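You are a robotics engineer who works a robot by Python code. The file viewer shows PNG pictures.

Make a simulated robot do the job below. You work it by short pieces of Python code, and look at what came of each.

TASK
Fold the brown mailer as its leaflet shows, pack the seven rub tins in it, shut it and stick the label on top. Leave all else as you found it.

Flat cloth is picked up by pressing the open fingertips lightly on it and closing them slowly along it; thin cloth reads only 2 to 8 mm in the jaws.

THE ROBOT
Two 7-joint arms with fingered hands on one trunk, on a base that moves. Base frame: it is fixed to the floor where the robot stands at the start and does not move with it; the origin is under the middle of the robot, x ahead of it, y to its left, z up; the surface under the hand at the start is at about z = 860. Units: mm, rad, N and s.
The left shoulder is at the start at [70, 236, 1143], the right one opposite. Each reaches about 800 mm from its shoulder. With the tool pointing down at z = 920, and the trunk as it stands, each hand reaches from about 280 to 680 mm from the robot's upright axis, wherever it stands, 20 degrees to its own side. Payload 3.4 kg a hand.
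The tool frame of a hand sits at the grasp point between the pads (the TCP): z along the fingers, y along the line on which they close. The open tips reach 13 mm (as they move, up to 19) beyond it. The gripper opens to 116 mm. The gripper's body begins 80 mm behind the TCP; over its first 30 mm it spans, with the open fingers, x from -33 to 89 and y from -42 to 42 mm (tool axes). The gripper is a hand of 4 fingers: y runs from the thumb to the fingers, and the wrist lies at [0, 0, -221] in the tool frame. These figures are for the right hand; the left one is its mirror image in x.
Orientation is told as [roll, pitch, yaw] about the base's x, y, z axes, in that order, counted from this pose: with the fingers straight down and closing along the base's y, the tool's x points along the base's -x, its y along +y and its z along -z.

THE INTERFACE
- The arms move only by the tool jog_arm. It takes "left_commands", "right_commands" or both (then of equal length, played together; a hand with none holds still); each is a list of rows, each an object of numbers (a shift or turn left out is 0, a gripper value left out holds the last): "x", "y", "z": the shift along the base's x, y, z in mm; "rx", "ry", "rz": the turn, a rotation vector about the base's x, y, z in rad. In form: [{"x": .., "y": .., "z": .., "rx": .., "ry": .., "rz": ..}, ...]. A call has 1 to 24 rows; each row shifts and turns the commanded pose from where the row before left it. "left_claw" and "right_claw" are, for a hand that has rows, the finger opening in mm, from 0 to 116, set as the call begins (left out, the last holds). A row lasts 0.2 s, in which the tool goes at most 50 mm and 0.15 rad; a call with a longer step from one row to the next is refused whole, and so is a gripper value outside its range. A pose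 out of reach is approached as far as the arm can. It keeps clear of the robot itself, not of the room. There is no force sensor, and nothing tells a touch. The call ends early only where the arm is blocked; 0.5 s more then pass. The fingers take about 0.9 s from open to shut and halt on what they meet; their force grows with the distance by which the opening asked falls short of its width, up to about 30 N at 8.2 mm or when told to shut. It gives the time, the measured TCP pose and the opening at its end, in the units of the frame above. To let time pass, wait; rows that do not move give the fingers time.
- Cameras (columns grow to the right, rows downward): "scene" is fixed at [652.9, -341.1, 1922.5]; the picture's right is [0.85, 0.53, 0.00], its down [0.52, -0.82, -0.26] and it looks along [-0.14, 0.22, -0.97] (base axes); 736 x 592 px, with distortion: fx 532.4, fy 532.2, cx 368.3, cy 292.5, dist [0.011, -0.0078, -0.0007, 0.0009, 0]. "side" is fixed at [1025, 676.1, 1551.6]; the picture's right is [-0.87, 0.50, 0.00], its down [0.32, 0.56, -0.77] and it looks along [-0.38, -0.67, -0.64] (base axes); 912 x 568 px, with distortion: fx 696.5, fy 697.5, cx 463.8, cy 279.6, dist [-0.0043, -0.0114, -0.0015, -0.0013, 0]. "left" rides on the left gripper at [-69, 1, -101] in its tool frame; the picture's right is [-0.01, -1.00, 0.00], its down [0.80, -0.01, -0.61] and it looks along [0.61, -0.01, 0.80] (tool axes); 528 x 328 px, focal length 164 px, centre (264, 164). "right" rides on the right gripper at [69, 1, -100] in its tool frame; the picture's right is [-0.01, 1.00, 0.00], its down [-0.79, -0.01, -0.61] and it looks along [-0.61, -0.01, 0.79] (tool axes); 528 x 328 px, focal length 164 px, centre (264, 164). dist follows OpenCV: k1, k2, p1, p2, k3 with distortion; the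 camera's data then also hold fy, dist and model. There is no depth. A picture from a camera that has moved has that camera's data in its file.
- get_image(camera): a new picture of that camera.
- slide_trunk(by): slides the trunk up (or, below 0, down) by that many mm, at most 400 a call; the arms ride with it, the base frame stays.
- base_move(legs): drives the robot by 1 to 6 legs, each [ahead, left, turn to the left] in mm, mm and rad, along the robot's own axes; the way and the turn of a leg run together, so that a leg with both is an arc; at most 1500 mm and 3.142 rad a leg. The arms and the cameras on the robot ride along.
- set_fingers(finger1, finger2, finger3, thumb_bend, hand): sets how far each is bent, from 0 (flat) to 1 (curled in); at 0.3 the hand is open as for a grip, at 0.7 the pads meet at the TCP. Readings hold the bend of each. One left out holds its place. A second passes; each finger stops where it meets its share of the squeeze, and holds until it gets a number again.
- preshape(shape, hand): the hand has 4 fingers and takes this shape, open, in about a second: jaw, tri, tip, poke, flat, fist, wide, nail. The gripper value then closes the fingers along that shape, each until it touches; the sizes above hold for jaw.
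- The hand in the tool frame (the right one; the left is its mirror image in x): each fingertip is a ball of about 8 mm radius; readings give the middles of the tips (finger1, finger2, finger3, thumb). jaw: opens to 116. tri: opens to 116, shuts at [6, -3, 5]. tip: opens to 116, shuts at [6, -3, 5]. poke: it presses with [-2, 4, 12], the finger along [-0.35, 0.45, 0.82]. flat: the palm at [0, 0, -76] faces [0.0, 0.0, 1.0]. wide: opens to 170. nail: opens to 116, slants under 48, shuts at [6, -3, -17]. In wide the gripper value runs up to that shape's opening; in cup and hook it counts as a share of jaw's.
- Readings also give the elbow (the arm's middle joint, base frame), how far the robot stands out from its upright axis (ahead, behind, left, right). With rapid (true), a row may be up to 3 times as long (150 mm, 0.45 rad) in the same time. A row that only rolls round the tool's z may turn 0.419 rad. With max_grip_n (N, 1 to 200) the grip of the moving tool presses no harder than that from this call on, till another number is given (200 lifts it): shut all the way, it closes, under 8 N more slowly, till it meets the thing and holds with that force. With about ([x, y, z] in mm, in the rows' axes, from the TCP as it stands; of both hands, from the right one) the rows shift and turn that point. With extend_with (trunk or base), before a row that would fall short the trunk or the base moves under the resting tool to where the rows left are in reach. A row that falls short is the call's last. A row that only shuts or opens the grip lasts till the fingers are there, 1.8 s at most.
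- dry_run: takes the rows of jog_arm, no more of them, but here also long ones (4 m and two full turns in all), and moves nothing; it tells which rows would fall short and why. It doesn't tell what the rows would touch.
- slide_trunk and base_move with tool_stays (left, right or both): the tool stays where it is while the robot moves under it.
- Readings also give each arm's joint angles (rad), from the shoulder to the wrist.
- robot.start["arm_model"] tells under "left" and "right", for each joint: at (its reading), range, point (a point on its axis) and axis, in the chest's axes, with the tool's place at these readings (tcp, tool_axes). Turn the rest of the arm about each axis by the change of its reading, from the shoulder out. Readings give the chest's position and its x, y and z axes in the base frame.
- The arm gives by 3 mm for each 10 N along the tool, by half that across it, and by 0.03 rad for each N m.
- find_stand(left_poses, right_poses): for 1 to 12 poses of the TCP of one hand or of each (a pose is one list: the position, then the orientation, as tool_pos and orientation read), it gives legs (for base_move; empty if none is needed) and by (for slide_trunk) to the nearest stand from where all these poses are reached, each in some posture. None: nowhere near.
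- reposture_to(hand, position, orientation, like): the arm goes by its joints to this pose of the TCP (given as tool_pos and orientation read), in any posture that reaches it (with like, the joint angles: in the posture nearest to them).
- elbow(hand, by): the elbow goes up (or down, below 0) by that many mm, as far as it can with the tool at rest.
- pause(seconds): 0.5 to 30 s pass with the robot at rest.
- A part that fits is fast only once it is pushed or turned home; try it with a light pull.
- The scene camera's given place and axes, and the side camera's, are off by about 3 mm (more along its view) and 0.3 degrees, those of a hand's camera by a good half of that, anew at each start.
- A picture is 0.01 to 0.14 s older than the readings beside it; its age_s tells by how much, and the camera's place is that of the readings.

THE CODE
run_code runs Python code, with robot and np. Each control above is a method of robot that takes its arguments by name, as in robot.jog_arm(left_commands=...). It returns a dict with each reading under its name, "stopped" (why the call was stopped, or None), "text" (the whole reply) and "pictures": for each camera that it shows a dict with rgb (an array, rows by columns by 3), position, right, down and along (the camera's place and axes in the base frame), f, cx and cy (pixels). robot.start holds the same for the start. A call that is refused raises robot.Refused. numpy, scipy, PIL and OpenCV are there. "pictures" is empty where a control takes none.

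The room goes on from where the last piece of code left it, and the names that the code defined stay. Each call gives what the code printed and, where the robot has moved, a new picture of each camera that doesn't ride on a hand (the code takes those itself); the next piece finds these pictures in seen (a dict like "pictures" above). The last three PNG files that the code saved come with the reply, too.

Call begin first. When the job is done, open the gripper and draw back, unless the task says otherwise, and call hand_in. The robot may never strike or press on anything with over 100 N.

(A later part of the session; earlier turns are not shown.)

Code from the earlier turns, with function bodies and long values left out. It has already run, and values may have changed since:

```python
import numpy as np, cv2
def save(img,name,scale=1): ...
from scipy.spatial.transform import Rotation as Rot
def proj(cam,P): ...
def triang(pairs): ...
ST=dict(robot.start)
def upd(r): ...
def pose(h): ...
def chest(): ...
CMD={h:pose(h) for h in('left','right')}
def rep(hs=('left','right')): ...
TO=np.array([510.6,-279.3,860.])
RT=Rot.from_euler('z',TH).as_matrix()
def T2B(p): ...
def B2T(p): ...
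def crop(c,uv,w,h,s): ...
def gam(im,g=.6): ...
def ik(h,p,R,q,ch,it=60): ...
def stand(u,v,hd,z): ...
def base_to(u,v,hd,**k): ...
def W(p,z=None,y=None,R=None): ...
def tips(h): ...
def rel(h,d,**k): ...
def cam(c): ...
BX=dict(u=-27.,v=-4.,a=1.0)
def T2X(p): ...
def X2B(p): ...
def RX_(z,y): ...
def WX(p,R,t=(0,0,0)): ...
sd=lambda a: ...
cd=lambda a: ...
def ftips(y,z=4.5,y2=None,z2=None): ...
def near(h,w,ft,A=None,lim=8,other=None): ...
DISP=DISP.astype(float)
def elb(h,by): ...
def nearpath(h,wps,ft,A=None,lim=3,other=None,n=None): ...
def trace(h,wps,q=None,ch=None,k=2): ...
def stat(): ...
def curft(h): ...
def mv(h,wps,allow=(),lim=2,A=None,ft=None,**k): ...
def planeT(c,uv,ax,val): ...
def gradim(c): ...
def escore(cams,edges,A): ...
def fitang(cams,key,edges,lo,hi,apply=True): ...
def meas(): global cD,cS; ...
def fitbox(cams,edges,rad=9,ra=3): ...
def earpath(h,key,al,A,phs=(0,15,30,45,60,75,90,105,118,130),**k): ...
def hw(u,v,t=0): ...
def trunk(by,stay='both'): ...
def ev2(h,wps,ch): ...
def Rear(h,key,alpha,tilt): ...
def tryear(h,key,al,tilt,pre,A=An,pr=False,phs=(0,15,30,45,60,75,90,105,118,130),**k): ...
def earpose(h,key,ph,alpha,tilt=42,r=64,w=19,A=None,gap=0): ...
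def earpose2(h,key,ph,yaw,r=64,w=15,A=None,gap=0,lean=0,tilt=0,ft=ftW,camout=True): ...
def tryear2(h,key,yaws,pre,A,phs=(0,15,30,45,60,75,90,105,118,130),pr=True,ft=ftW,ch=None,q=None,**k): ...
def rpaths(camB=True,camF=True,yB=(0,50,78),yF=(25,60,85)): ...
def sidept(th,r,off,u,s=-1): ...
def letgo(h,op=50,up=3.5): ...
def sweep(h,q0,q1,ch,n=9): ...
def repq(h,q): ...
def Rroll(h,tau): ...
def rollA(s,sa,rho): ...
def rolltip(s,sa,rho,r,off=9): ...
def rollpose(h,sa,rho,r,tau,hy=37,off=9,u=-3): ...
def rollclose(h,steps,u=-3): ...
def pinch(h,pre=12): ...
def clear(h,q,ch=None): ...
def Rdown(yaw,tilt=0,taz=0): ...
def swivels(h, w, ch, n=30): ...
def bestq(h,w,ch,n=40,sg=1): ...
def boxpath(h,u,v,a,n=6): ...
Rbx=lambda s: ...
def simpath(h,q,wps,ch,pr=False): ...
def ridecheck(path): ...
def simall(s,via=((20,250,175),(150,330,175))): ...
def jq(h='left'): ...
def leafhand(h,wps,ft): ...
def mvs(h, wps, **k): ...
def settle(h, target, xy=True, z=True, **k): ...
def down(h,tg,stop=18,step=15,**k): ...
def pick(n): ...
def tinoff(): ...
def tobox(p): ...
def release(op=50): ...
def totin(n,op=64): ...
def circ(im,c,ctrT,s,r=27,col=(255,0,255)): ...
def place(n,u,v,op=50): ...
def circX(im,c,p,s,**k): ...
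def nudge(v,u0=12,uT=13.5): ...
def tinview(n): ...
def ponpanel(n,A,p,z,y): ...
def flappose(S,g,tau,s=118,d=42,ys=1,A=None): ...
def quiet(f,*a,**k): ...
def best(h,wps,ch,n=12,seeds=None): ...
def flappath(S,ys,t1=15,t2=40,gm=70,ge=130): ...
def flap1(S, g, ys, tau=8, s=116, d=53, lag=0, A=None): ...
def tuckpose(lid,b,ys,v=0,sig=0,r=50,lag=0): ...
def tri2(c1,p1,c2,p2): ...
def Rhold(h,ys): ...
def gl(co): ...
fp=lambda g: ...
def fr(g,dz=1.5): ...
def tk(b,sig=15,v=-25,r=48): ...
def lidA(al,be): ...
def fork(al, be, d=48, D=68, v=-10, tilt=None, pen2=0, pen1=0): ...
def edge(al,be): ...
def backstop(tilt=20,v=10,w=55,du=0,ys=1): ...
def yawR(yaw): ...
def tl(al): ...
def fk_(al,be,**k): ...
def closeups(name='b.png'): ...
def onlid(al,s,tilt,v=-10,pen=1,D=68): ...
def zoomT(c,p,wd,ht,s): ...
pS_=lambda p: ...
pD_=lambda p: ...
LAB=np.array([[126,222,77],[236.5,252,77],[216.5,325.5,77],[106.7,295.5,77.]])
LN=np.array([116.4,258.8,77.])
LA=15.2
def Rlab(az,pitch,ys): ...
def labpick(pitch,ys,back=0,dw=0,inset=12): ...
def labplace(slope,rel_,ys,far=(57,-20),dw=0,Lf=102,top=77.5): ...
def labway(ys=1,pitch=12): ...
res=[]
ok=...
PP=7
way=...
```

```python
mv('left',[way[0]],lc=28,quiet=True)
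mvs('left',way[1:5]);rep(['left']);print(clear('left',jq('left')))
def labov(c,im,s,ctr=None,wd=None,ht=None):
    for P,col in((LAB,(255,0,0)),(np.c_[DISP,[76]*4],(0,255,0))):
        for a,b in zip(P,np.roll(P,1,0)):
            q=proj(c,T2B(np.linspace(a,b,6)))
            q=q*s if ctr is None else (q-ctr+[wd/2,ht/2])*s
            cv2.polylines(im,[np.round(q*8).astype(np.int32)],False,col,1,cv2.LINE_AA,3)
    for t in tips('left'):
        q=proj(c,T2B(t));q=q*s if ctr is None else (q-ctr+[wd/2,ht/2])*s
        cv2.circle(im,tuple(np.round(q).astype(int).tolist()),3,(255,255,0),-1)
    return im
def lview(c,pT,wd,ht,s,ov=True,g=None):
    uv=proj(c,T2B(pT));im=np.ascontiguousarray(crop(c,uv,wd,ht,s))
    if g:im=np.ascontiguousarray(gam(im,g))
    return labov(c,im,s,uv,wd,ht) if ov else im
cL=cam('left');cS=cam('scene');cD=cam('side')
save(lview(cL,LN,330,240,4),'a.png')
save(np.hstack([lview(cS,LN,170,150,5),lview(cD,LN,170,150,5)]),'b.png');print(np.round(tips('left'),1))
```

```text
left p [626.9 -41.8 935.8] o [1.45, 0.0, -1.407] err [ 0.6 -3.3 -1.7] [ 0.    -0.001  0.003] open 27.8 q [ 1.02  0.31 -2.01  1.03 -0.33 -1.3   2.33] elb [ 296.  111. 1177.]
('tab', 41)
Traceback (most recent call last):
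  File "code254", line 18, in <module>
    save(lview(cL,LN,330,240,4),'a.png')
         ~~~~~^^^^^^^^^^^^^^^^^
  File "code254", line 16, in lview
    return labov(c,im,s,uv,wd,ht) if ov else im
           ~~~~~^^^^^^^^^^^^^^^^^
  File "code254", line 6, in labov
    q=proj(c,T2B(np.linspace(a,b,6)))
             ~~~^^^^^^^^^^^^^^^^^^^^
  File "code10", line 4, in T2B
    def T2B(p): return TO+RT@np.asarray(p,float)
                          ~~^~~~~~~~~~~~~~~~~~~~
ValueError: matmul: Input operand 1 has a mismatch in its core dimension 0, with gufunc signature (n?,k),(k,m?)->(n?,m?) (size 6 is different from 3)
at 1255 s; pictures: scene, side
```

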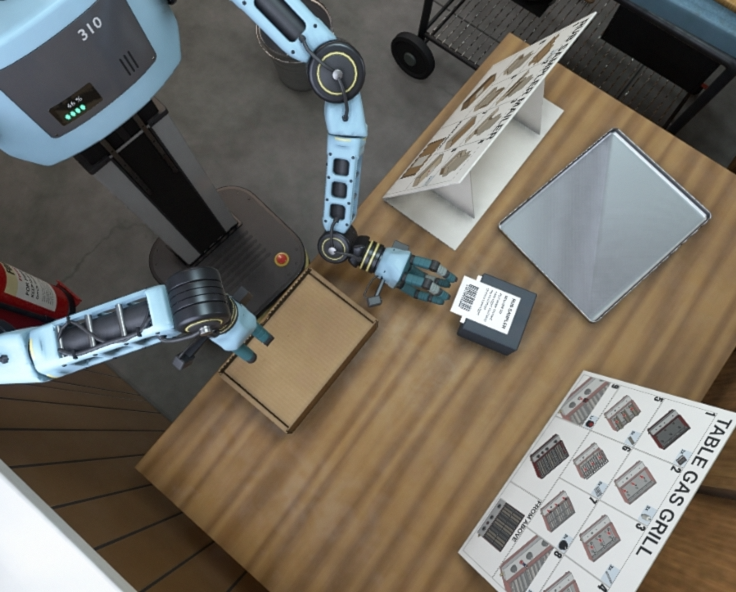

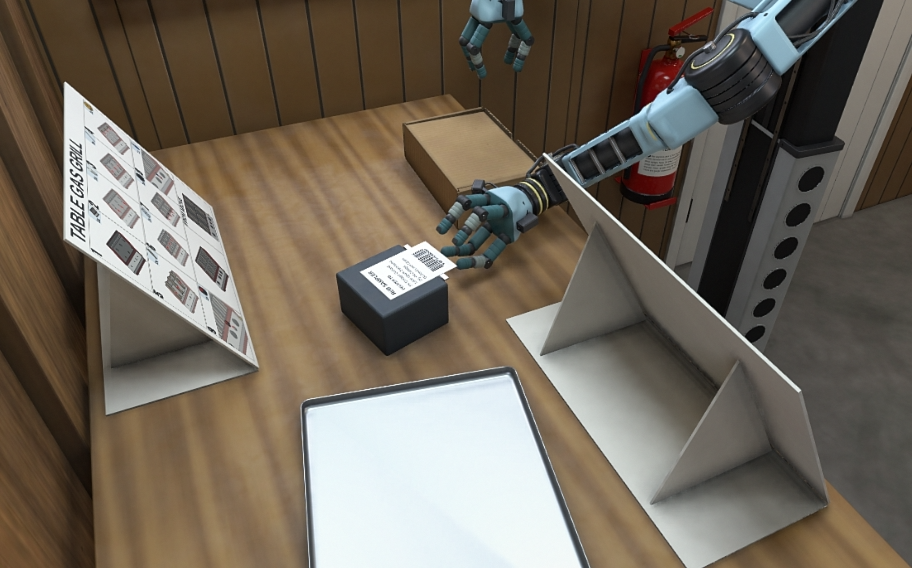

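```python
def T2Bm(P): return TO+np.asarray(P,float)@RT.T
def labov(c,im,s,ctr=None,wd=None,ht=None):
    for P,col in((LAB,(255,0,0)),(np.c_[DISP,[76]*4],(0,255,0))):
        for a,b in zip(P,np.roll(P,1,0)):
            q=proj(c,T2Bm(np.linspace(a,b,6)))
            q=q*s if ctr is None else (q-ctr+[wd/2,ht/2])*s
            cv2.polylines(im,[np.round(q*8).astype(np.int32)],False,col,1,cv2.LINE_AA,3)
    for t in tips('left'):
        q=proj(c,T2B(t));q=q*s if ctr is None else (q-ctr+[wd/2,ht/2])*s
        cv2.circle(im,tuple(np.round(q).astype(int).tolist()),3,(255,255,0),-1)
    return im
save(np.hstack([lview(cL,LN,200,200,4.5),lview(cL,LN,200,200,4.5,False)]),'a.png')
save(np.hstack([lview(cS,LN,170,150,5),lview(cD,LN,170,150,5)]),'b.png');print(np.round(tips('left'),1))
```

```text
[[104.4 231.4  97.6]
 [ 92.7 268.2  96.6]
 [ 88.1 268.4  53.9]
 [ 98.  231.7  52.9]]
at 1255 s; pictures: a.png, b.png
```

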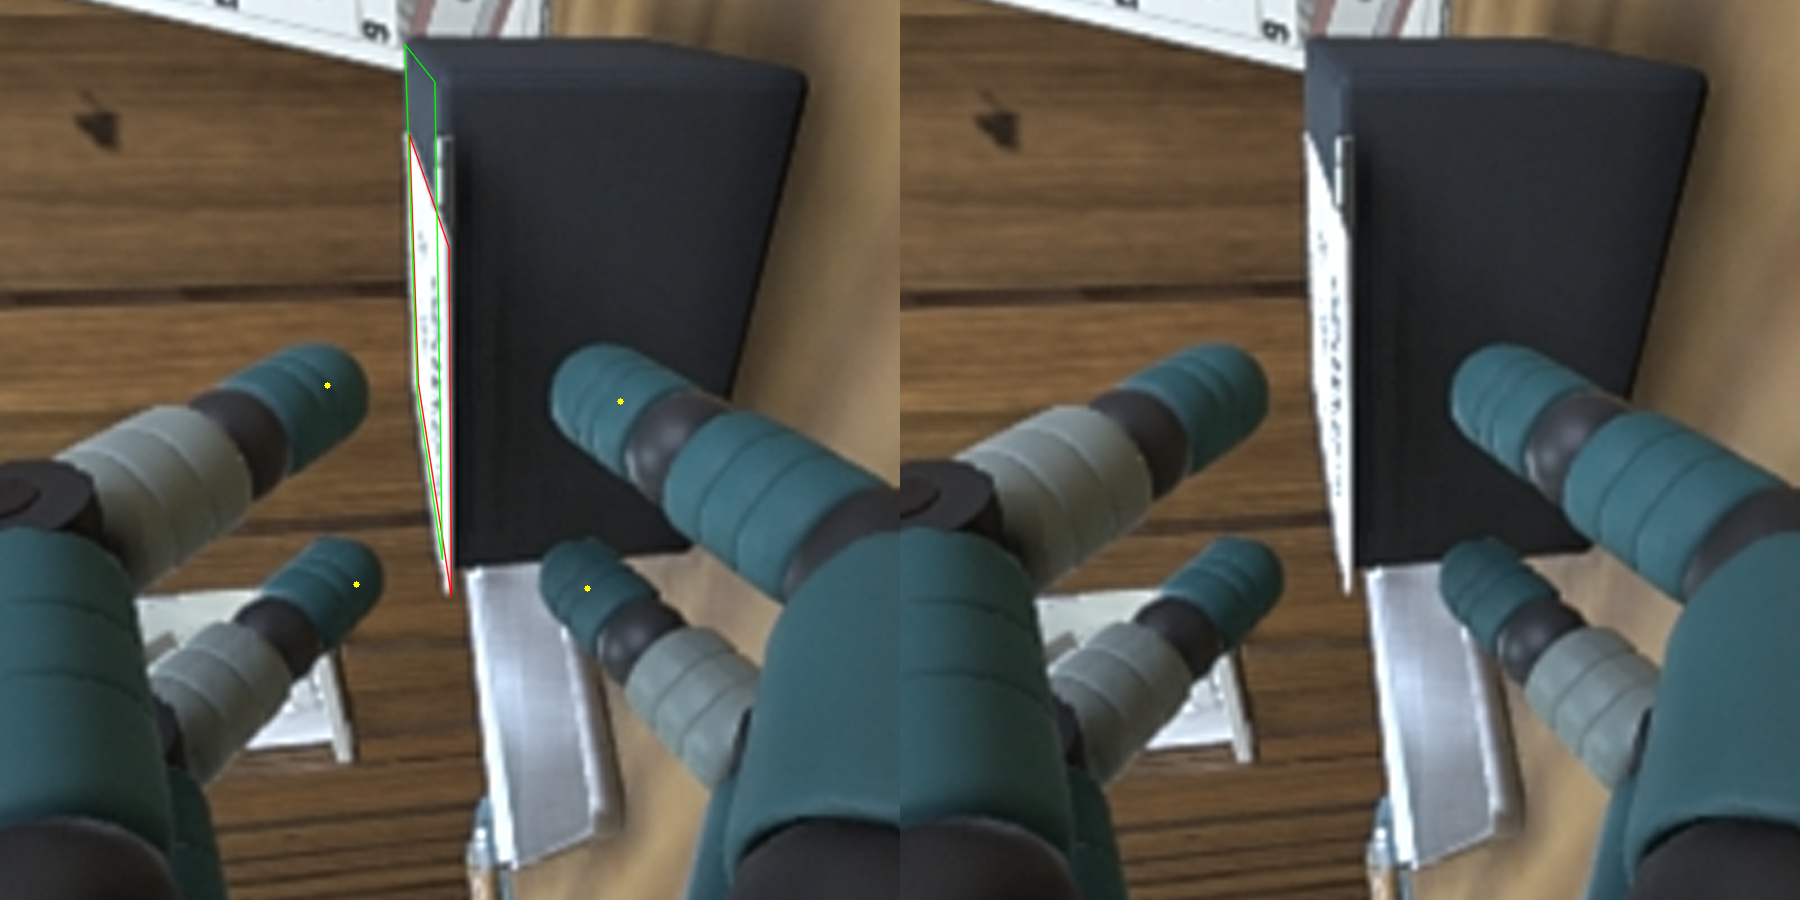

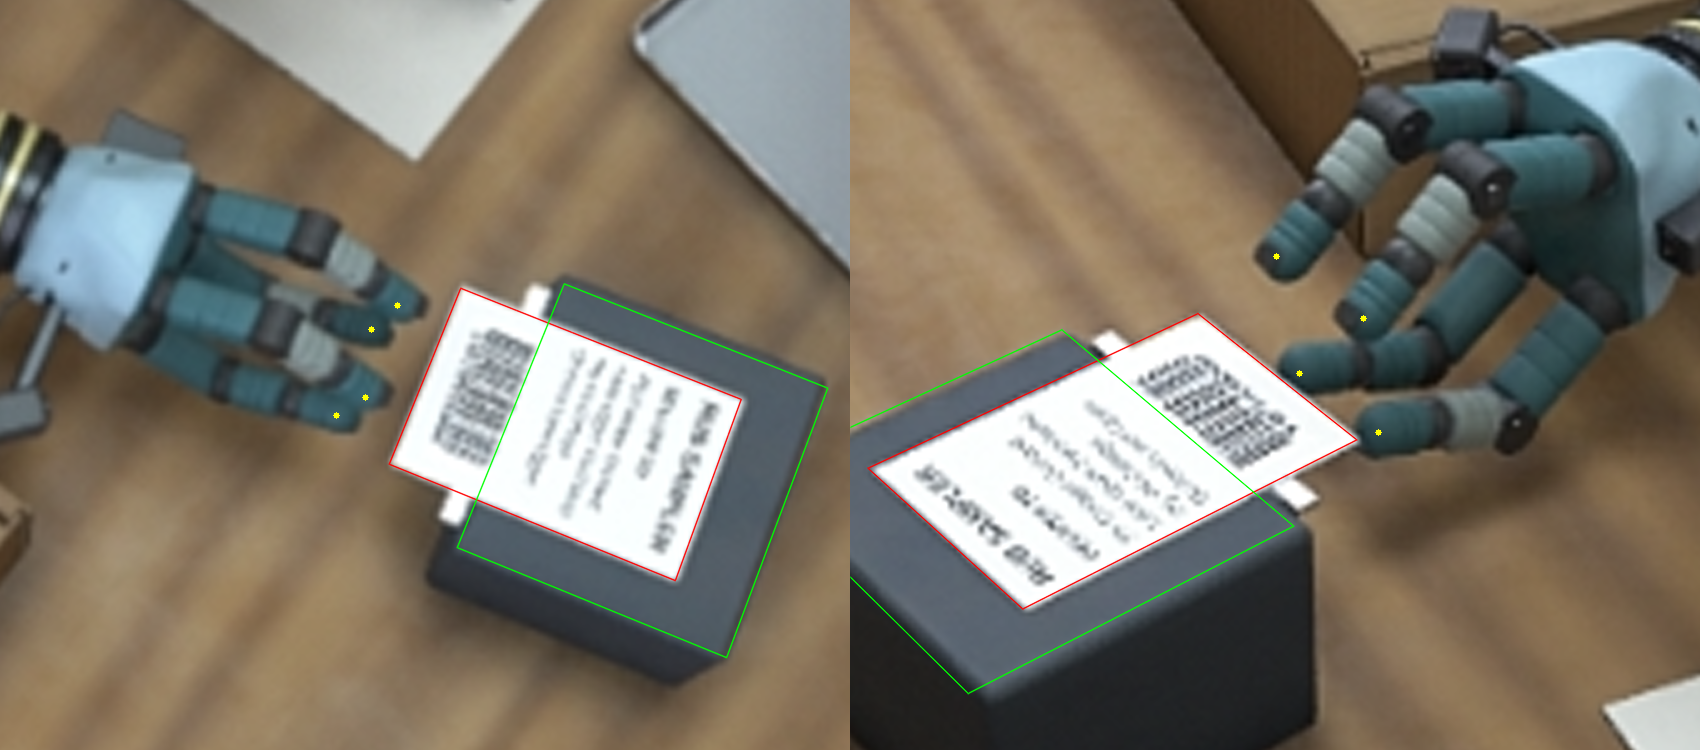

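```python
def inlab(P):
    d=np.array([cd(LA),sd(LA),0]);n=np.array([-sd(LA),cd(LA),0]);Q=np.asarray(P)-LN
    return np.stack([Q@d,Q@n,Q[...,2]],-1)
dL_=np.array([cd(LA),sd(LA),0]);nL_=np.array([-sd(LA),cd(LA),0])
e=inlab(tips('left')).mean(0);print(e)
rel('left',dL_*(8-e[0])-nL_*e[1]+[0,0,.5-e[2]],step=6)
e=inlab(tips('left'));print(np.round(e,1),e.mean(0))
def lab3(p=None,ov=True):
    global cL,cS,cD
    p=LN if p is None else p
    cL=cam('left');cS=cam('scene');cD=cam('side')
    save(np.hstack([lview(cL,p,140,170,4.5,ov),lview(cS,p,130,153,5,ov)[:765],lview(cD,p,150,153,5,ov)[:765]]),'a.png')
lab3()
```

```text
[-22.20836564  -3.18499641  -1.73035567]
left p [655.  -32.6 939.1] o [1.448, 0.0, -1.407] err [-0.6 -2.1 -0.7] [-0.     0.001  0.003] open 27.8 q [ 1.02  0.28 -1.99  0.91 -0.33 -1.2   2.34] elb [ 297.  102. 1178.]
[[ 10.5 -18.7  23.9]
 [  8.8  19.8  22.9]
 [  4.4  21.2 -19.8]
 [  4.3 -16.8 -20.8]] [6.99999923 1.4039924  1.55924745]
at 1256 s; pictures: scene, side
```

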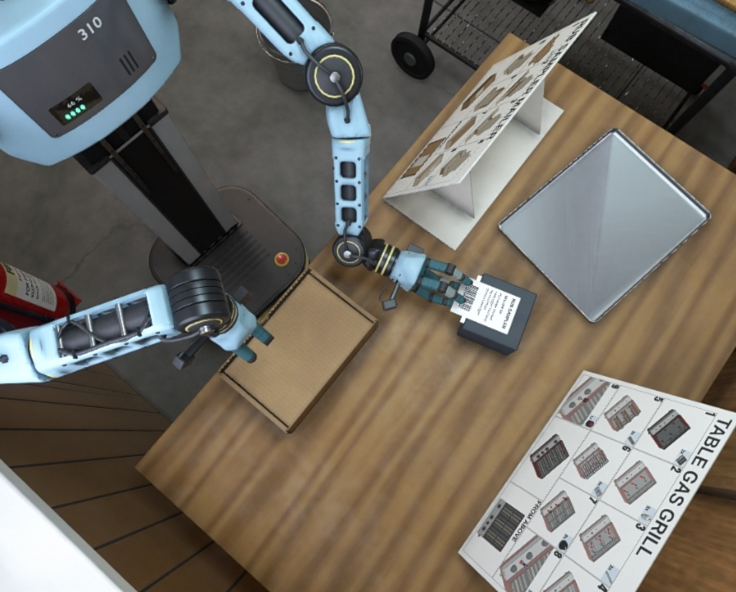

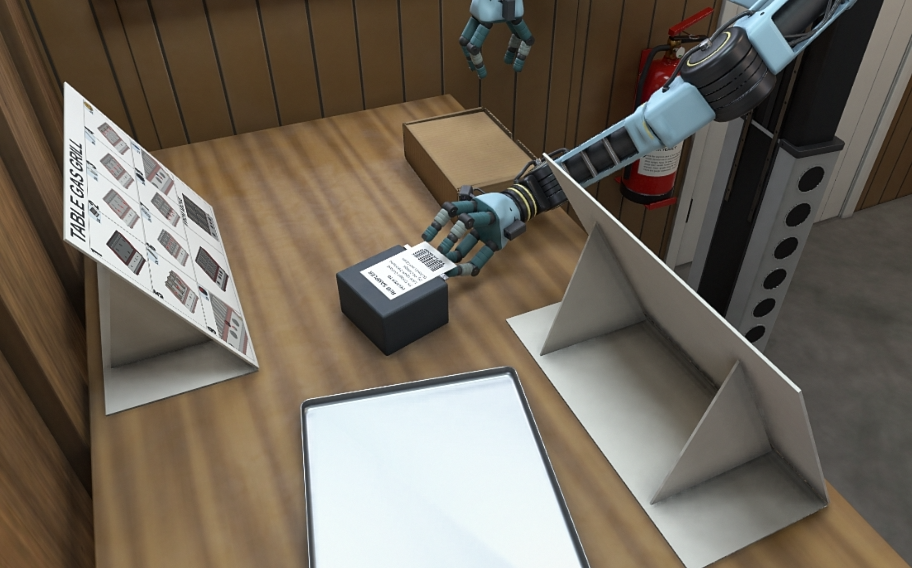

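```python
rel('left',dL_*4-nL_*1+[0,0,-.5],step=2,lc=12)
upd(robot.pause(seconds=.5))
e=inlab(tips('left'));print(np.round(e,1),e.mean(0))
lab3()
save(np.hstack([lview(cL,LN,140,170,5,False),lview(cD,LN,140,170,5,False)]),'b.png')
```

```text
left p [659.6 -33.  939. ] o [1.448, 0.0, -1.407] err [-0.1 -2.1 -0.3] [-0.     0.001  0.003] open 12.4 q [ 1.02  0.27 -1.99  0.88 -0.33 -1.18  2.35] elb [ 296.   97. 1179.]
[[ 12.3 -18.6  15.2]
 [ 11.1  19.5  14.3]
 [  8.5  19.2 -12.2]
 [  9.4 -18.7 -12.9]] [10.34320235  0.32604403  1.11230719]
at 1258 s; pictures: scene, side, b.png
```

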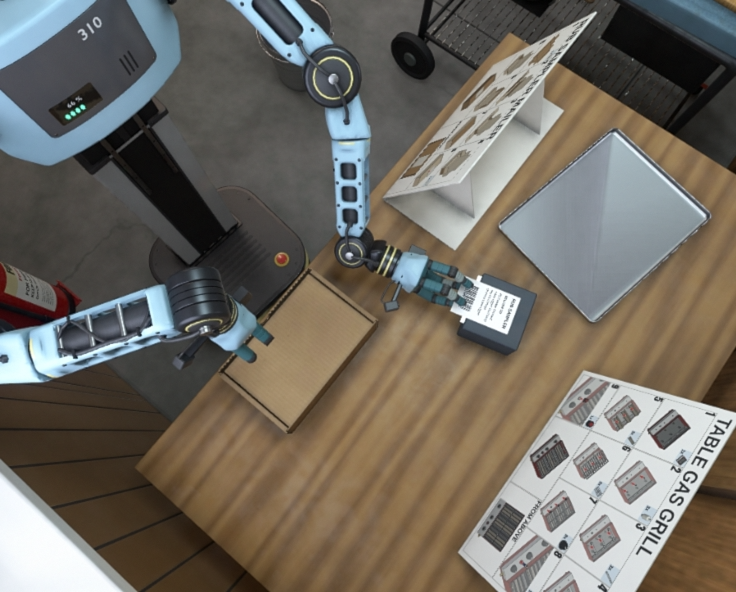

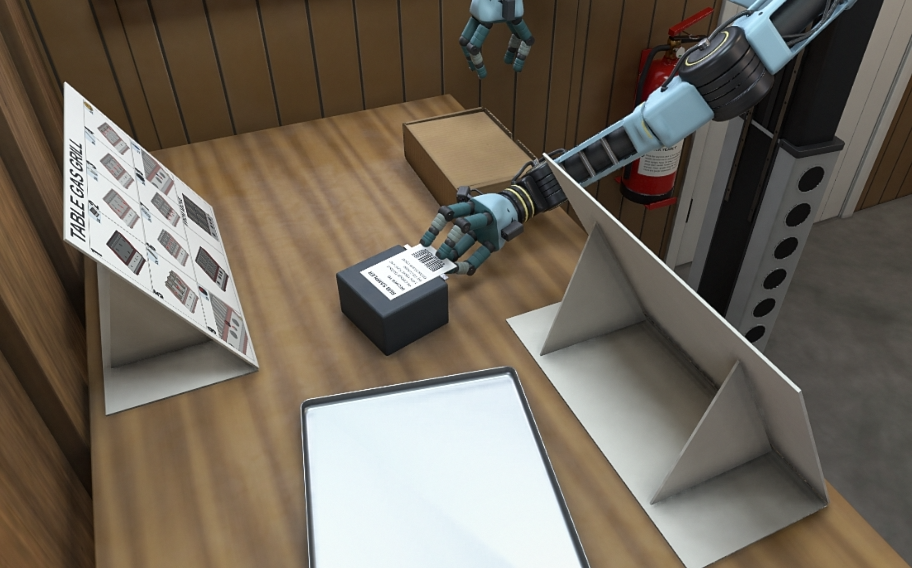

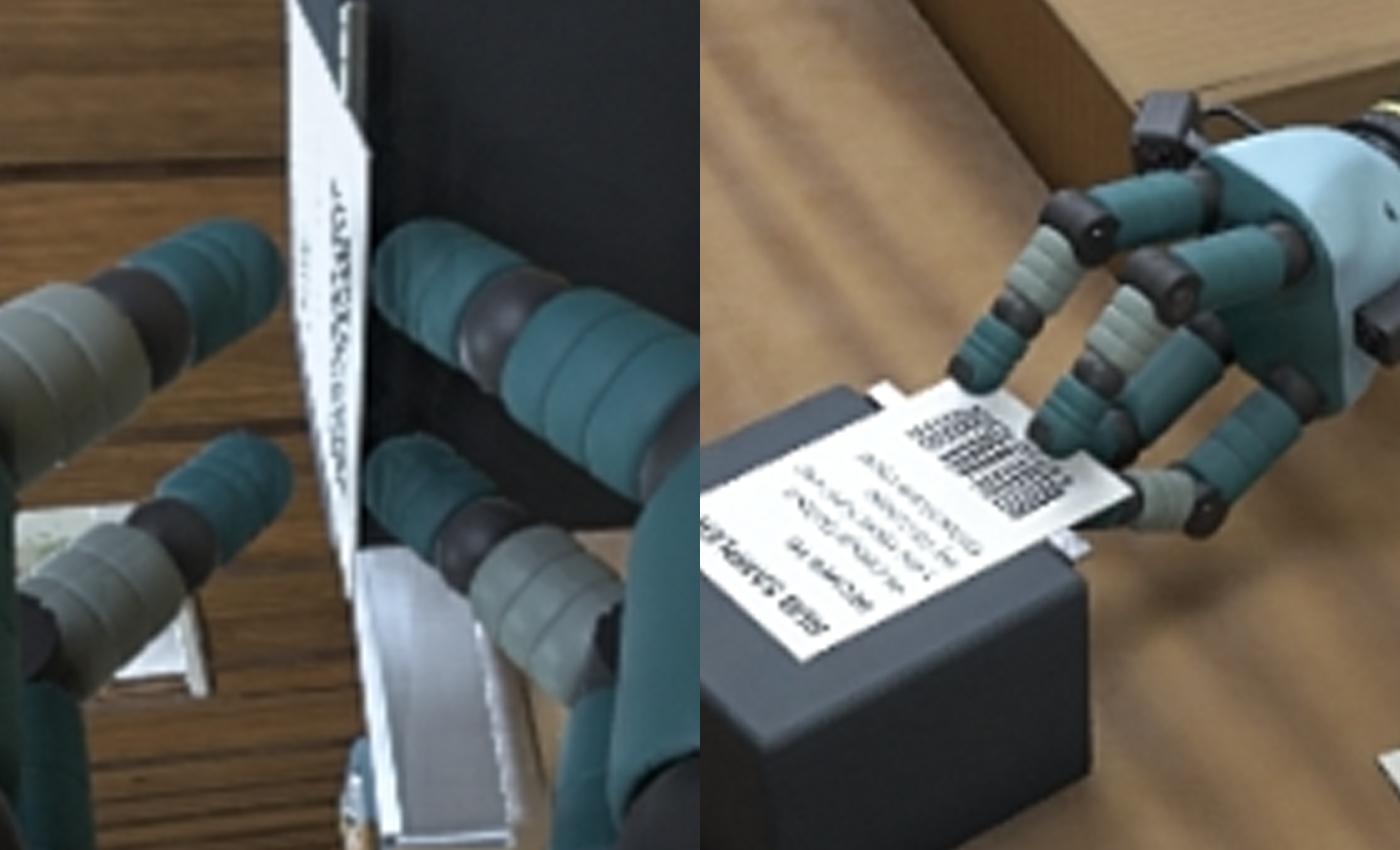

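```python
def lab3(p=None,ov=False,name='a.png'):
    global cL,cS,cD
    p=LN if p is None else p
    cL=cam('left');cS=cam('scene');cD=cam('side')
    save(np.hstack([lview(cL,p,130,170,4.5,ov),lview(cS,p,130,153,5,ov)[:765],lview(cD,p,144,153,5,ov)[:765]]),name)
upd(robot.jog_arm(left_commands=[{}],left_claw=0));upd(robot.pause(seconds=.6));rep(['left'])
print(np.round(inlab(tips('left')),1));lab3(LN+dL_*30,True)
```

```text
left p [659.8 -32.7 939. ] o [1.45, 0.0, -1.407] err [ 0.1 -1.8 -0.3] [ 0.    -0.001  0.003] open 0.0 q [ 1.02  0.27 -1.99  0.87 -0.33 -1.18  2.35] elb [ 293.   98. 1179.]
[[ 11.7 -18.4   7.4]
 [ 11.   19.7   6. ]
 [  8.8  19.3  -3.3]
 [  8.9 -18.6  -0.9]]
at 1260 s; pictures: scene, side, a.png
```

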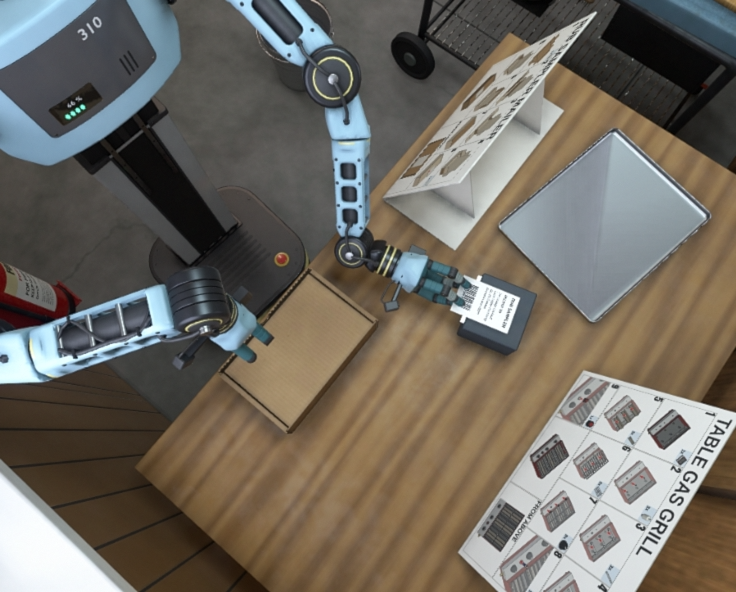

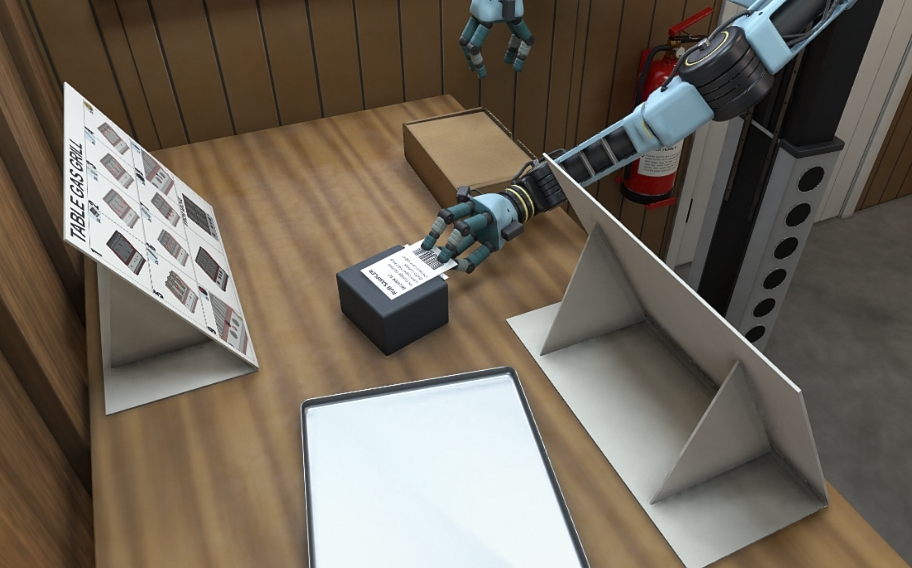

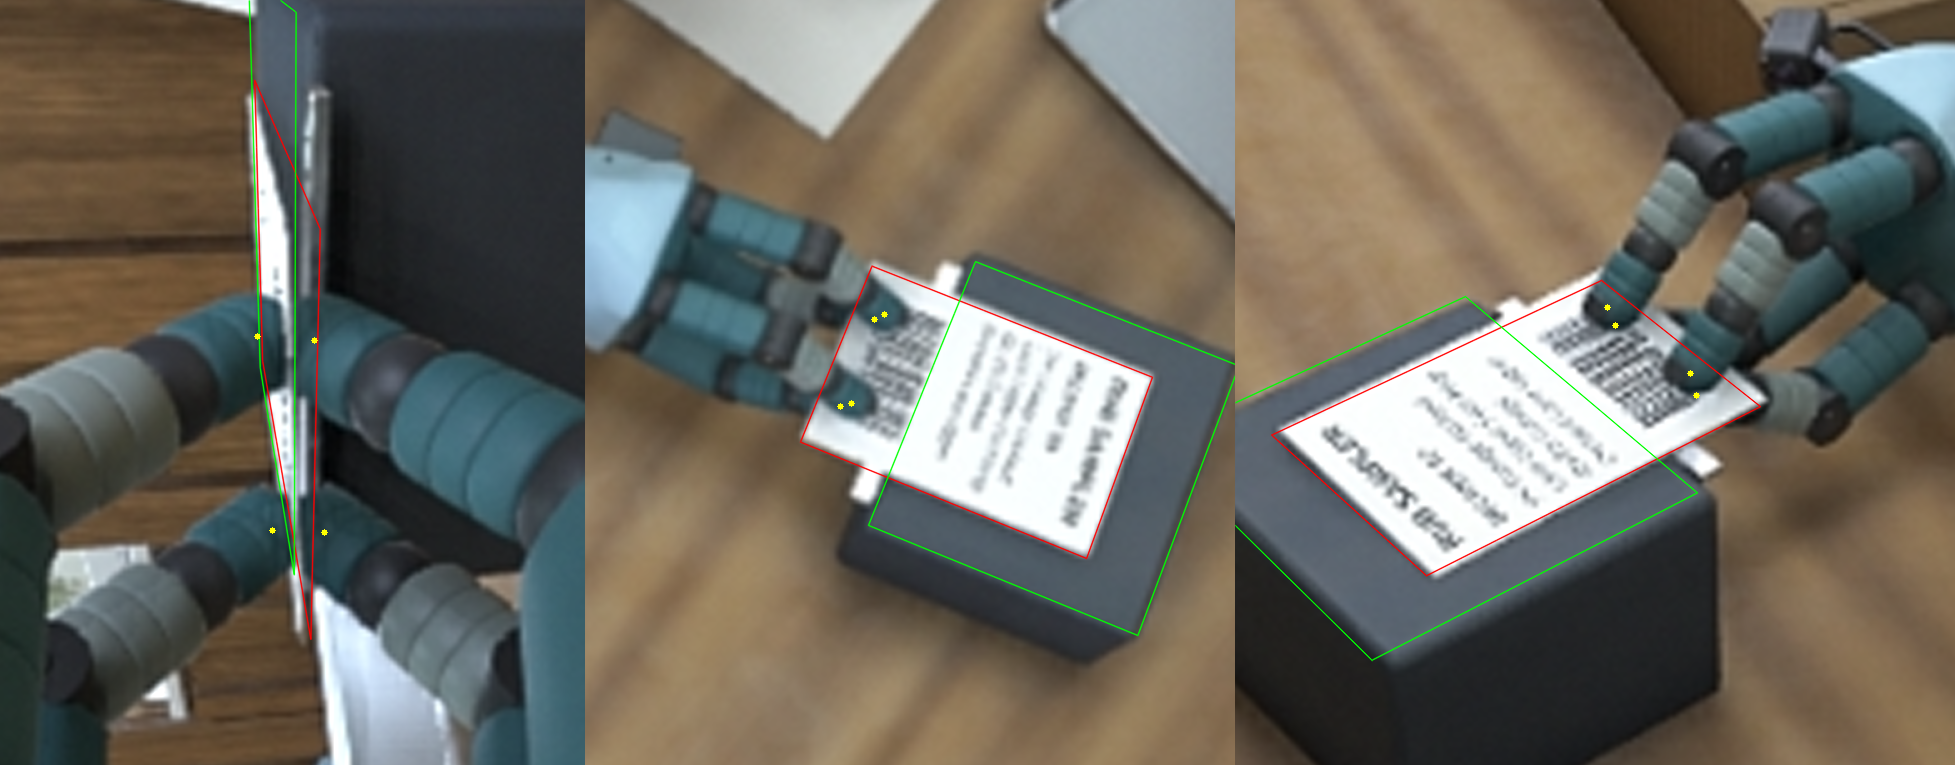

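```python
rel('left',-dL_*8+[0,0,22],step=3)
print(np.round(inlab(tips('left')),1));lab3(LN+dL_*30+[0,0,15],True)
```

```text
left p [652.  -31.7 960.3] o [1.448, 0.0, -1.407] err [ 0.2  0.4 -1. ] [-0.     0.001  0.003] open 0.0 q [ 1.06  0.35 -1.97  1.05 -0.32 -1.25  2.28] elb [ 304.  119. 1193.]
[[  4.1 -16.2  28.7]
 [  3.4  21.9  27.3]
 [  1.3  21.5  18. ]
 [  1.3 -16.4  20.4]]
at 1262 s; pictures: scene, side, a.png
```

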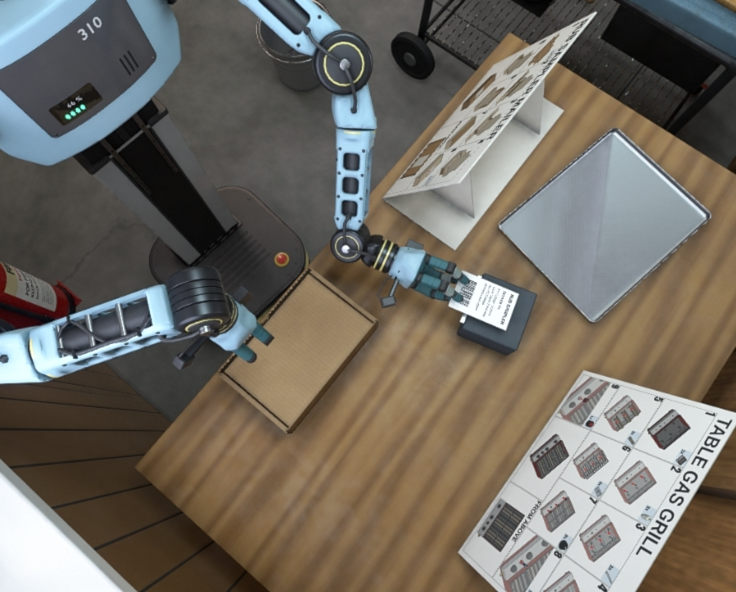

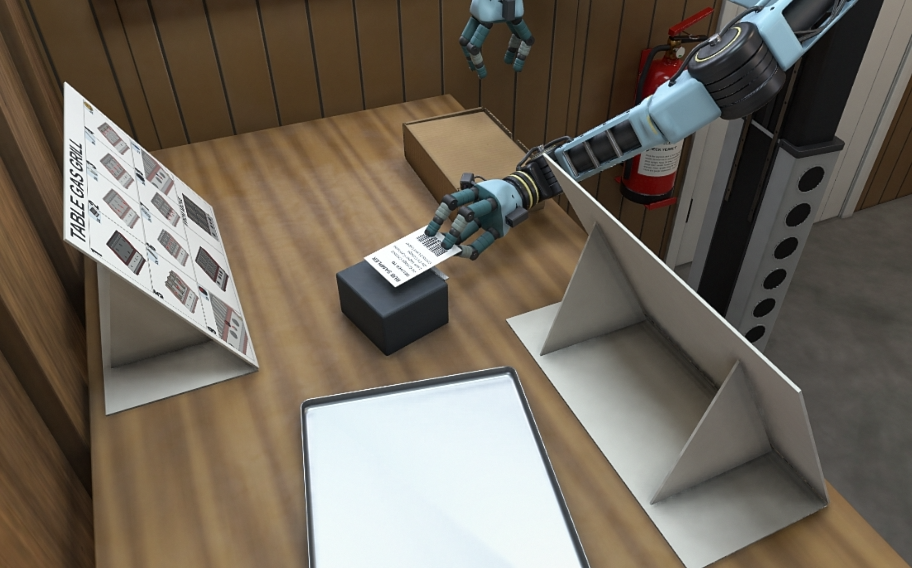

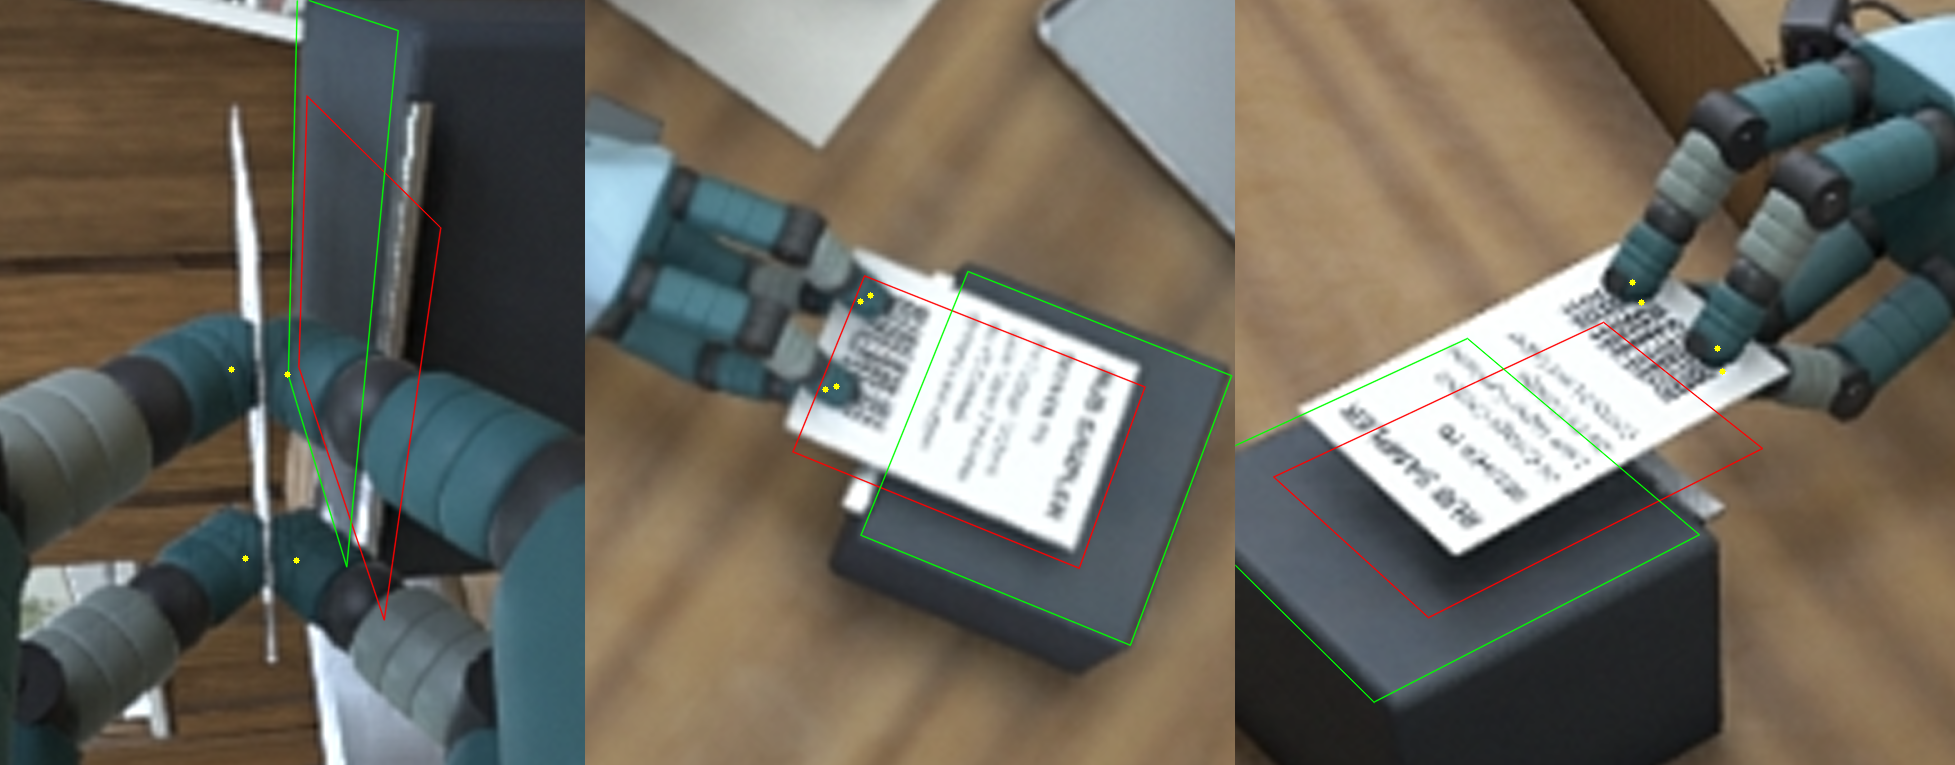

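```python
rel('left',-dL_*20+[0,0,45],step=8)
upd(robot.pause(seconds=.5))
pc=LN+dL_*25+[0,0,65];lab3(pc,False)
print(np.round(inlab(tips('left')),1));print([np.round(proj(c,T2B(pc)),2) for c in(cL,cS,cD)])
```

```text
left p [ 633.8  -36.5 1005.4] o [1.448, 0.0, -1.407] err [ 1.7 -1.2 -0.9] [-0.     0.001  0.003] open 0.0 q [ 1.16  0.47 -1.97  1.35 -0.28 -1.38  2.19] elb [ 313.  150. 1218.]
[[-15.6 -18.1  73.5]
 [-15.4  20.   72.4]
 [-17.6  19.6  63.1]
 [-17.5 -18.3  65.5]]
[array([261.34, 128.92]), array([475.41, 288.78]), array([424.22, 221.8 ])]
at 1264 s; pictures: scene, side, a.png
```

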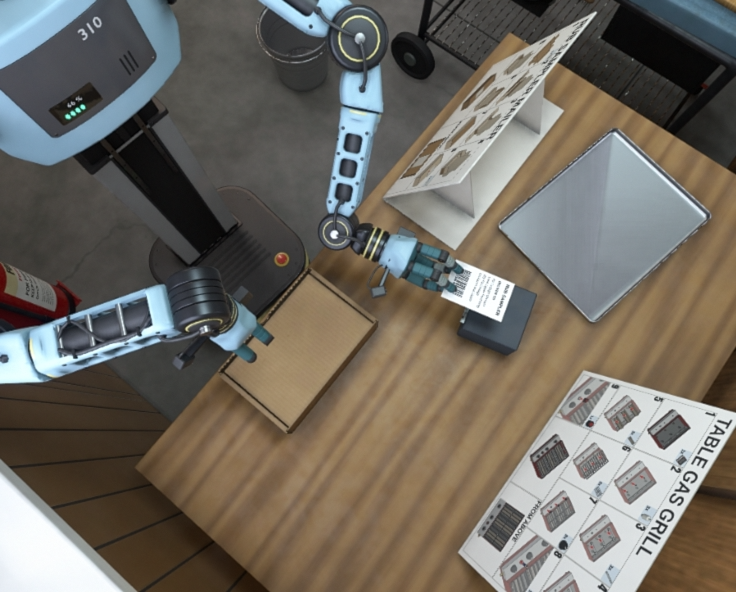

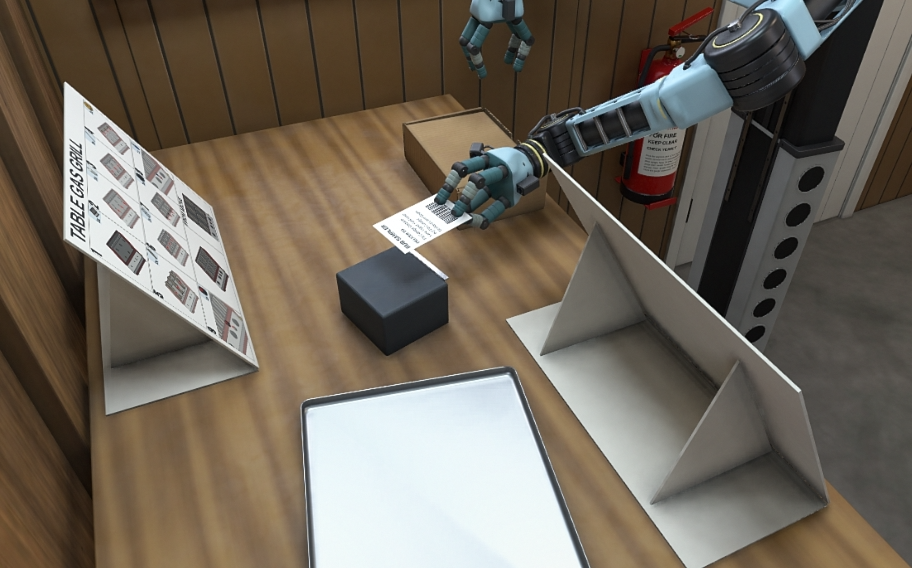

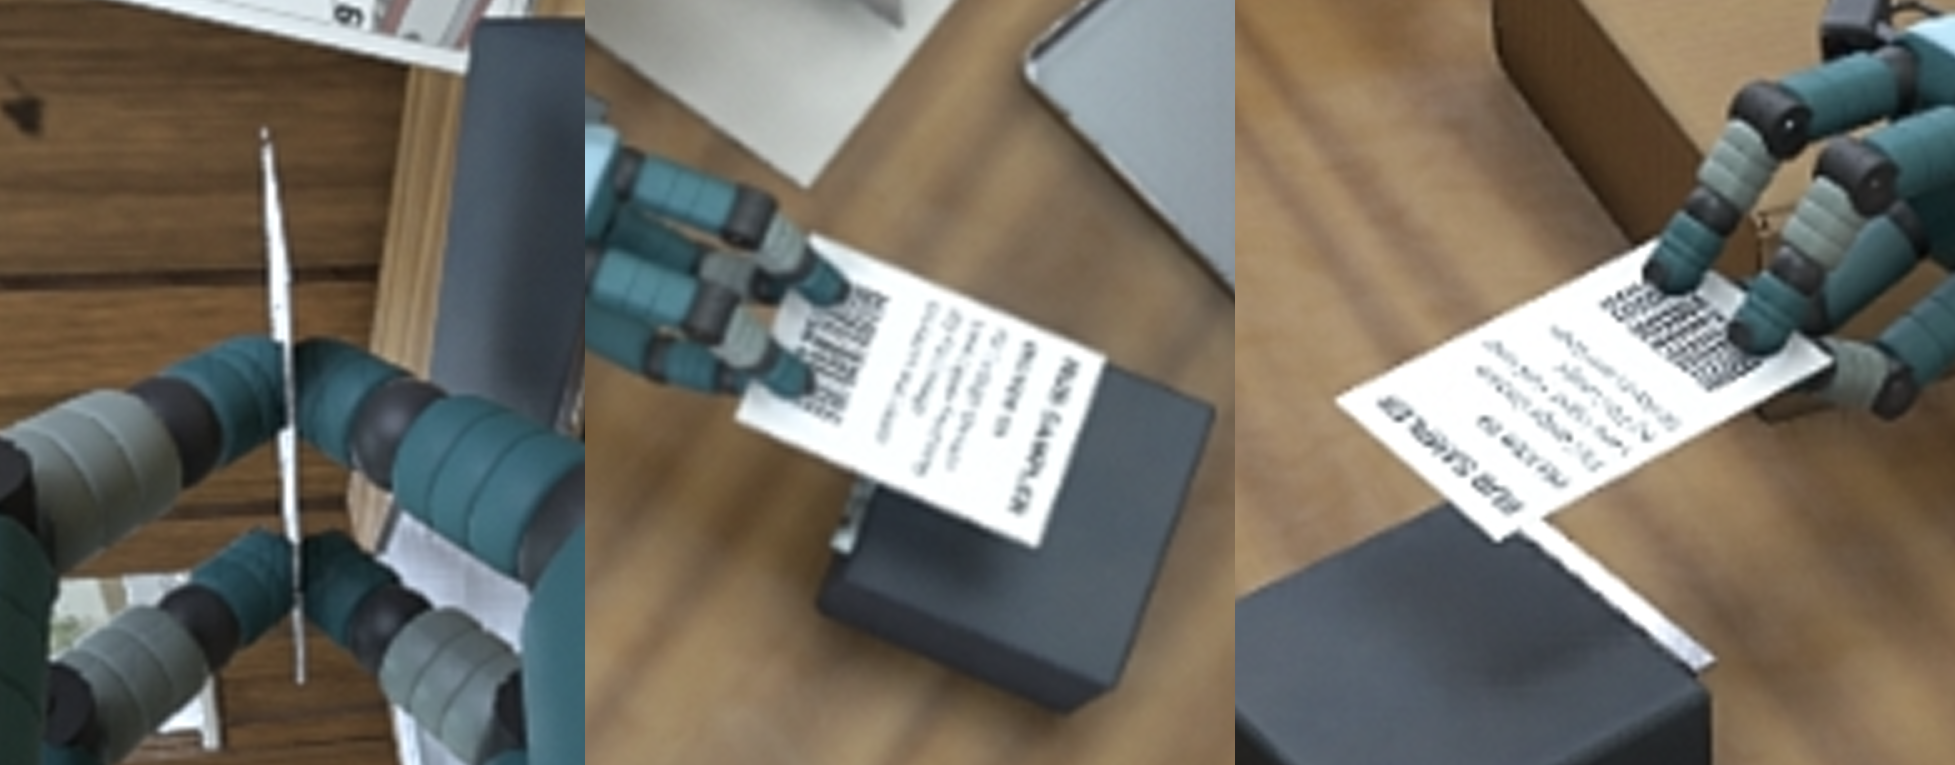

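```python
uS=proj(cS,T2B(pc));uD=proj(cD,T2B(pc));uL=proj(cL,T2B(pc))
pS=lambda x,y:uS+np.array([(x-585)/5-65,y/5-76.5]);pD=lambda x,y:uD+np.array([(x-1235)/5-72,y/5-76.5]);pL=lambda x,y:uL+np.array([x/4.5-65,y/4.5-85])
obs={'NR':[(cS,pS(734,420))],'FR':[(cS,pS(1037,548)),(cD,pD(1334,400)),(cL,pL(265,127))],'FL':[(cS,pS(1107,357)),(cD,pD(1497,542))],'NL':[(cS,pS(812,234)),(cD,pD(1835,361)),(cL,pL(301,686))]}
p_,R_=pose('left')
for k,o in obs.items():
    if len(o)>1:
        P,e=triang(o);print(k,np.round(B2T(P),1),np.round(e,2),'tool',np.round((P-p_)@R_,1))
from scipy.optimize import least_squares
LC={'NR':(0,-38,0),'FR':(114,-38,0),'FL':(114,38,0),'NL':(0,38,0)}
def labM(x): return Rot.from_euler('zyx',x[3:],degrees=True).as_matrix()
def res_(x):
    r=[]
    for k,o in obs.items():
        P=T2B(x[:3]+Rot.from_euler('ZYX',x[3:],degrees=True).as_matrix()@LC[k])
        for c,uv in o:r+=list(proj(c,P)-uv)
    return r
s=least_squares(res_,[*(LN-dL_*27+[0,0,68]),LA,3,0]);print(np.round(s.x,1),np.round(s.fun,1))
Rl=RT@Rot.from_euler('ZYX',s.x[3:],degrees=True).as_matrix();LH=((T2B(s.x[:3])-p_)@R_,R_.T@Rl)
print(np.round(LH[0],1),np.round(LH[1],3))
```

```text
FR [209.4 243.7 141.9] [0.69 0.98 0.31] tool [-40.    9.4 105.2]
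FL [189.6 318.  139.5] [0.63 0.84] tool [ 37.    7.2 106. ]
NL [ 80.  287.7 146.2] [0.26 0.86 0.93] tool [36.8 -0.1 -7.6]
[ 89.8 250.5 147.4  15.3   3.4  -1.9] [ 0.4 -0.1 -0.3 -0.5 -1.1  0.2  0.1  0.4 -0.7 -0.1 -1.  -0.2 -0.5 -0.1
 -0.8 -0.2  0.2  0.9]
[-1.7  1.  -8.1] [[-0.001  0.999  0.032]
 [ 0.063 -0.032  0.998]
 [ 0.998  0.003 -0.063]]
at 1264 s; pictures: none, as the robot has not moved
```

```python
def labpose(slope,far=(56,-20),dw=0,top=77.5,yaw=0):
    Rl=RT@Rot.from_euler('ZYX',[BX['a']+yaw,slope,0],degrees=True).as_matrix()
    pn=X2B((far[0],far[1],top+dw))-Rl[:,0]*114
    R_=Rl@LH[1].T;return pn-R_@LH[0],R_
def labX():
    p_,R_=pose('left');return T2X(B2T(np.array([p_+R_@(LH[0]+LH[1]@LC[k]) for k in('NR','FR','FL','NL')])))
print(np.round(curft('left'),1))
for s_ in(14,16,18,20,22):
    w=labpose(s_);print(s_,np.round(T2X(B2T(w[0])),1),near('left',w,curft('left'),lim=14))
RP=RX_((0,0,-1),(-1,0,0))
for R_ in(RP,RX_((0,.1,-1),(-1,0,0)),RX_((.15,0,-1),(-1,0,0))):
    print('R');trace('right',[WX((52,-60,170),R_),WX((52,-20,130),R_),WX((52,-20,90),R_)],k=5)
    print(near('right',WX((52,-20,94),R_),ftips(6),lim=25,other=(labpose(19),ftips(28,y2=5))))
way=[W((40,170,190),R=Rlab(8,15,1)),labpose(19,far=(56,60),dw=70),labpose(19,dw=60),labpose(19),labpose(19,far=(10,-20),dw=5)]
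trace('left',way,k=5)
```

```text
[[-18.8   5.6   3.5]
 [ 19.3   4.5   4. ]
 [ 18.9  -5.    3. ]
 [-19.   -2.6   2.6]]
14 [-47.2 -18.3 101.7] ['F-prox3 -4', 'F-dist2 -3', 'lid-dist2 -0', 'lid-prox3 5', 'lid-tip2 12', 'tuck-dist2 -0', 'tuck-prox3 5']
16 [-46.2 -18.3 105.3] ['F-prox3 -0', 'F-dist2 2', 'lid-dist2 4', 'lid-prox3 7', 'tuck-dist2 4', 'tuck-prox3 7']
18 [-45.2 -18.3 108.8] ['F-prox3 4', 'F-dist2 7', 'lid-dist2 8', 'lid-prox3 10', 'tuck-dist2 8', 'tuck-prox3 10']
20 [-44.1 -18.3 112.3] ['F-prox3 9', 'F-dist2 11', 'lid-dist2 12', 'lid-prox3 13', 'tuck-dist2 12', 'tuck-prox3 13']
22 [-42.8 -18.3 115.8] ['F-prox2 13']
R
    [ 1.2   0.52 -1.26  1.6   1.26 -1.69 -2.23] True ('sill', 71) [-306. -276.  390.]
    [ 1.26  0.22 -1.3   0.94  1.21 -1.54 -2.56] True ('sill', 143) [-272. -199.  396.]
    [ 1.18  0.06 -1.35  0.71  1.17 -1.4  -2.61] True ('tab', 122) [-273. -156.  374.]
['B-dist3 18', 'B-tip2 18', 'lid-tip3 3', 'lid-dist3 11', 'HAND prox1-tip0 29']
R
    [ 1.2   0.53 -1.26  1.61  1.27 -1.67 -2.23] True ('sill', 69) [-308. -279.  390.]
    [ 1.23  0.27 -1.26  0.97  1.26 -1.51 -2.6 ] True ('sill', 129) [-277. -212.  391.]
    [ 1.16  0.12 -1.3   0.76  1.22 -1.37 -2.65] True ('tab', 122) [-277. -172.  369.]
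['B-dist3 17', 'B-tip3 18', 'lid-tip3 2', 'lid-dist3 9', 'HAND prox1-tip0 29']
R
    [ 1.2   0.54 -1.27  1.64  1.24 -1.67 -2.21] True ('sill', 68) [-308. -280.  390.]
    [ 1.21  0.34 -1.31  1.2   1.11 -1.46 -2.43] True ('sill', 109) [-285. -231.  386.]
    [ 1.13  0.22 -1.36  1.03  1.05 -1.32 -2.44] True ('tab', 121) [-285. -197.  362.]
['B-tip3 18', 'B-dist2 20', 'lid-tip0 3', 'lid-dist1 10', 'HAND prox1-tip0 25']
    [ 1.18  0.48 -1.96  1.43 -0.25 -1.4   2.14] True ('leaf', 92) [-239.  409.  365.]
    [ 1.25  0.46 -1.91  1.73 -0.12 -1.52  1.98] True ('tab', 163) [-230.  401.  380.]
    [ 1.19  0.3  -1.91  1.86 -0.07 -1.71  1.92] True ('tab', 163) [-229.  359.  363.]
    [ 1.12  0.   -1.88  1.64 -0.03 -1.75  1.88] True ('tab', 156) [-242.  278.  344.]
    [ 0.98 -0.12 -1.96  1.42 -0.09 -1.7   1.97] True ('tab', 99) [-270.  248.  314.]
    [ 0.97 -0.13 -1.98  1.47 -0.1  -1.76  1.98] True ('tab', 107) [-274.  246.  310.]
at 1264 s; pictures: none, as the robot has not moved
```

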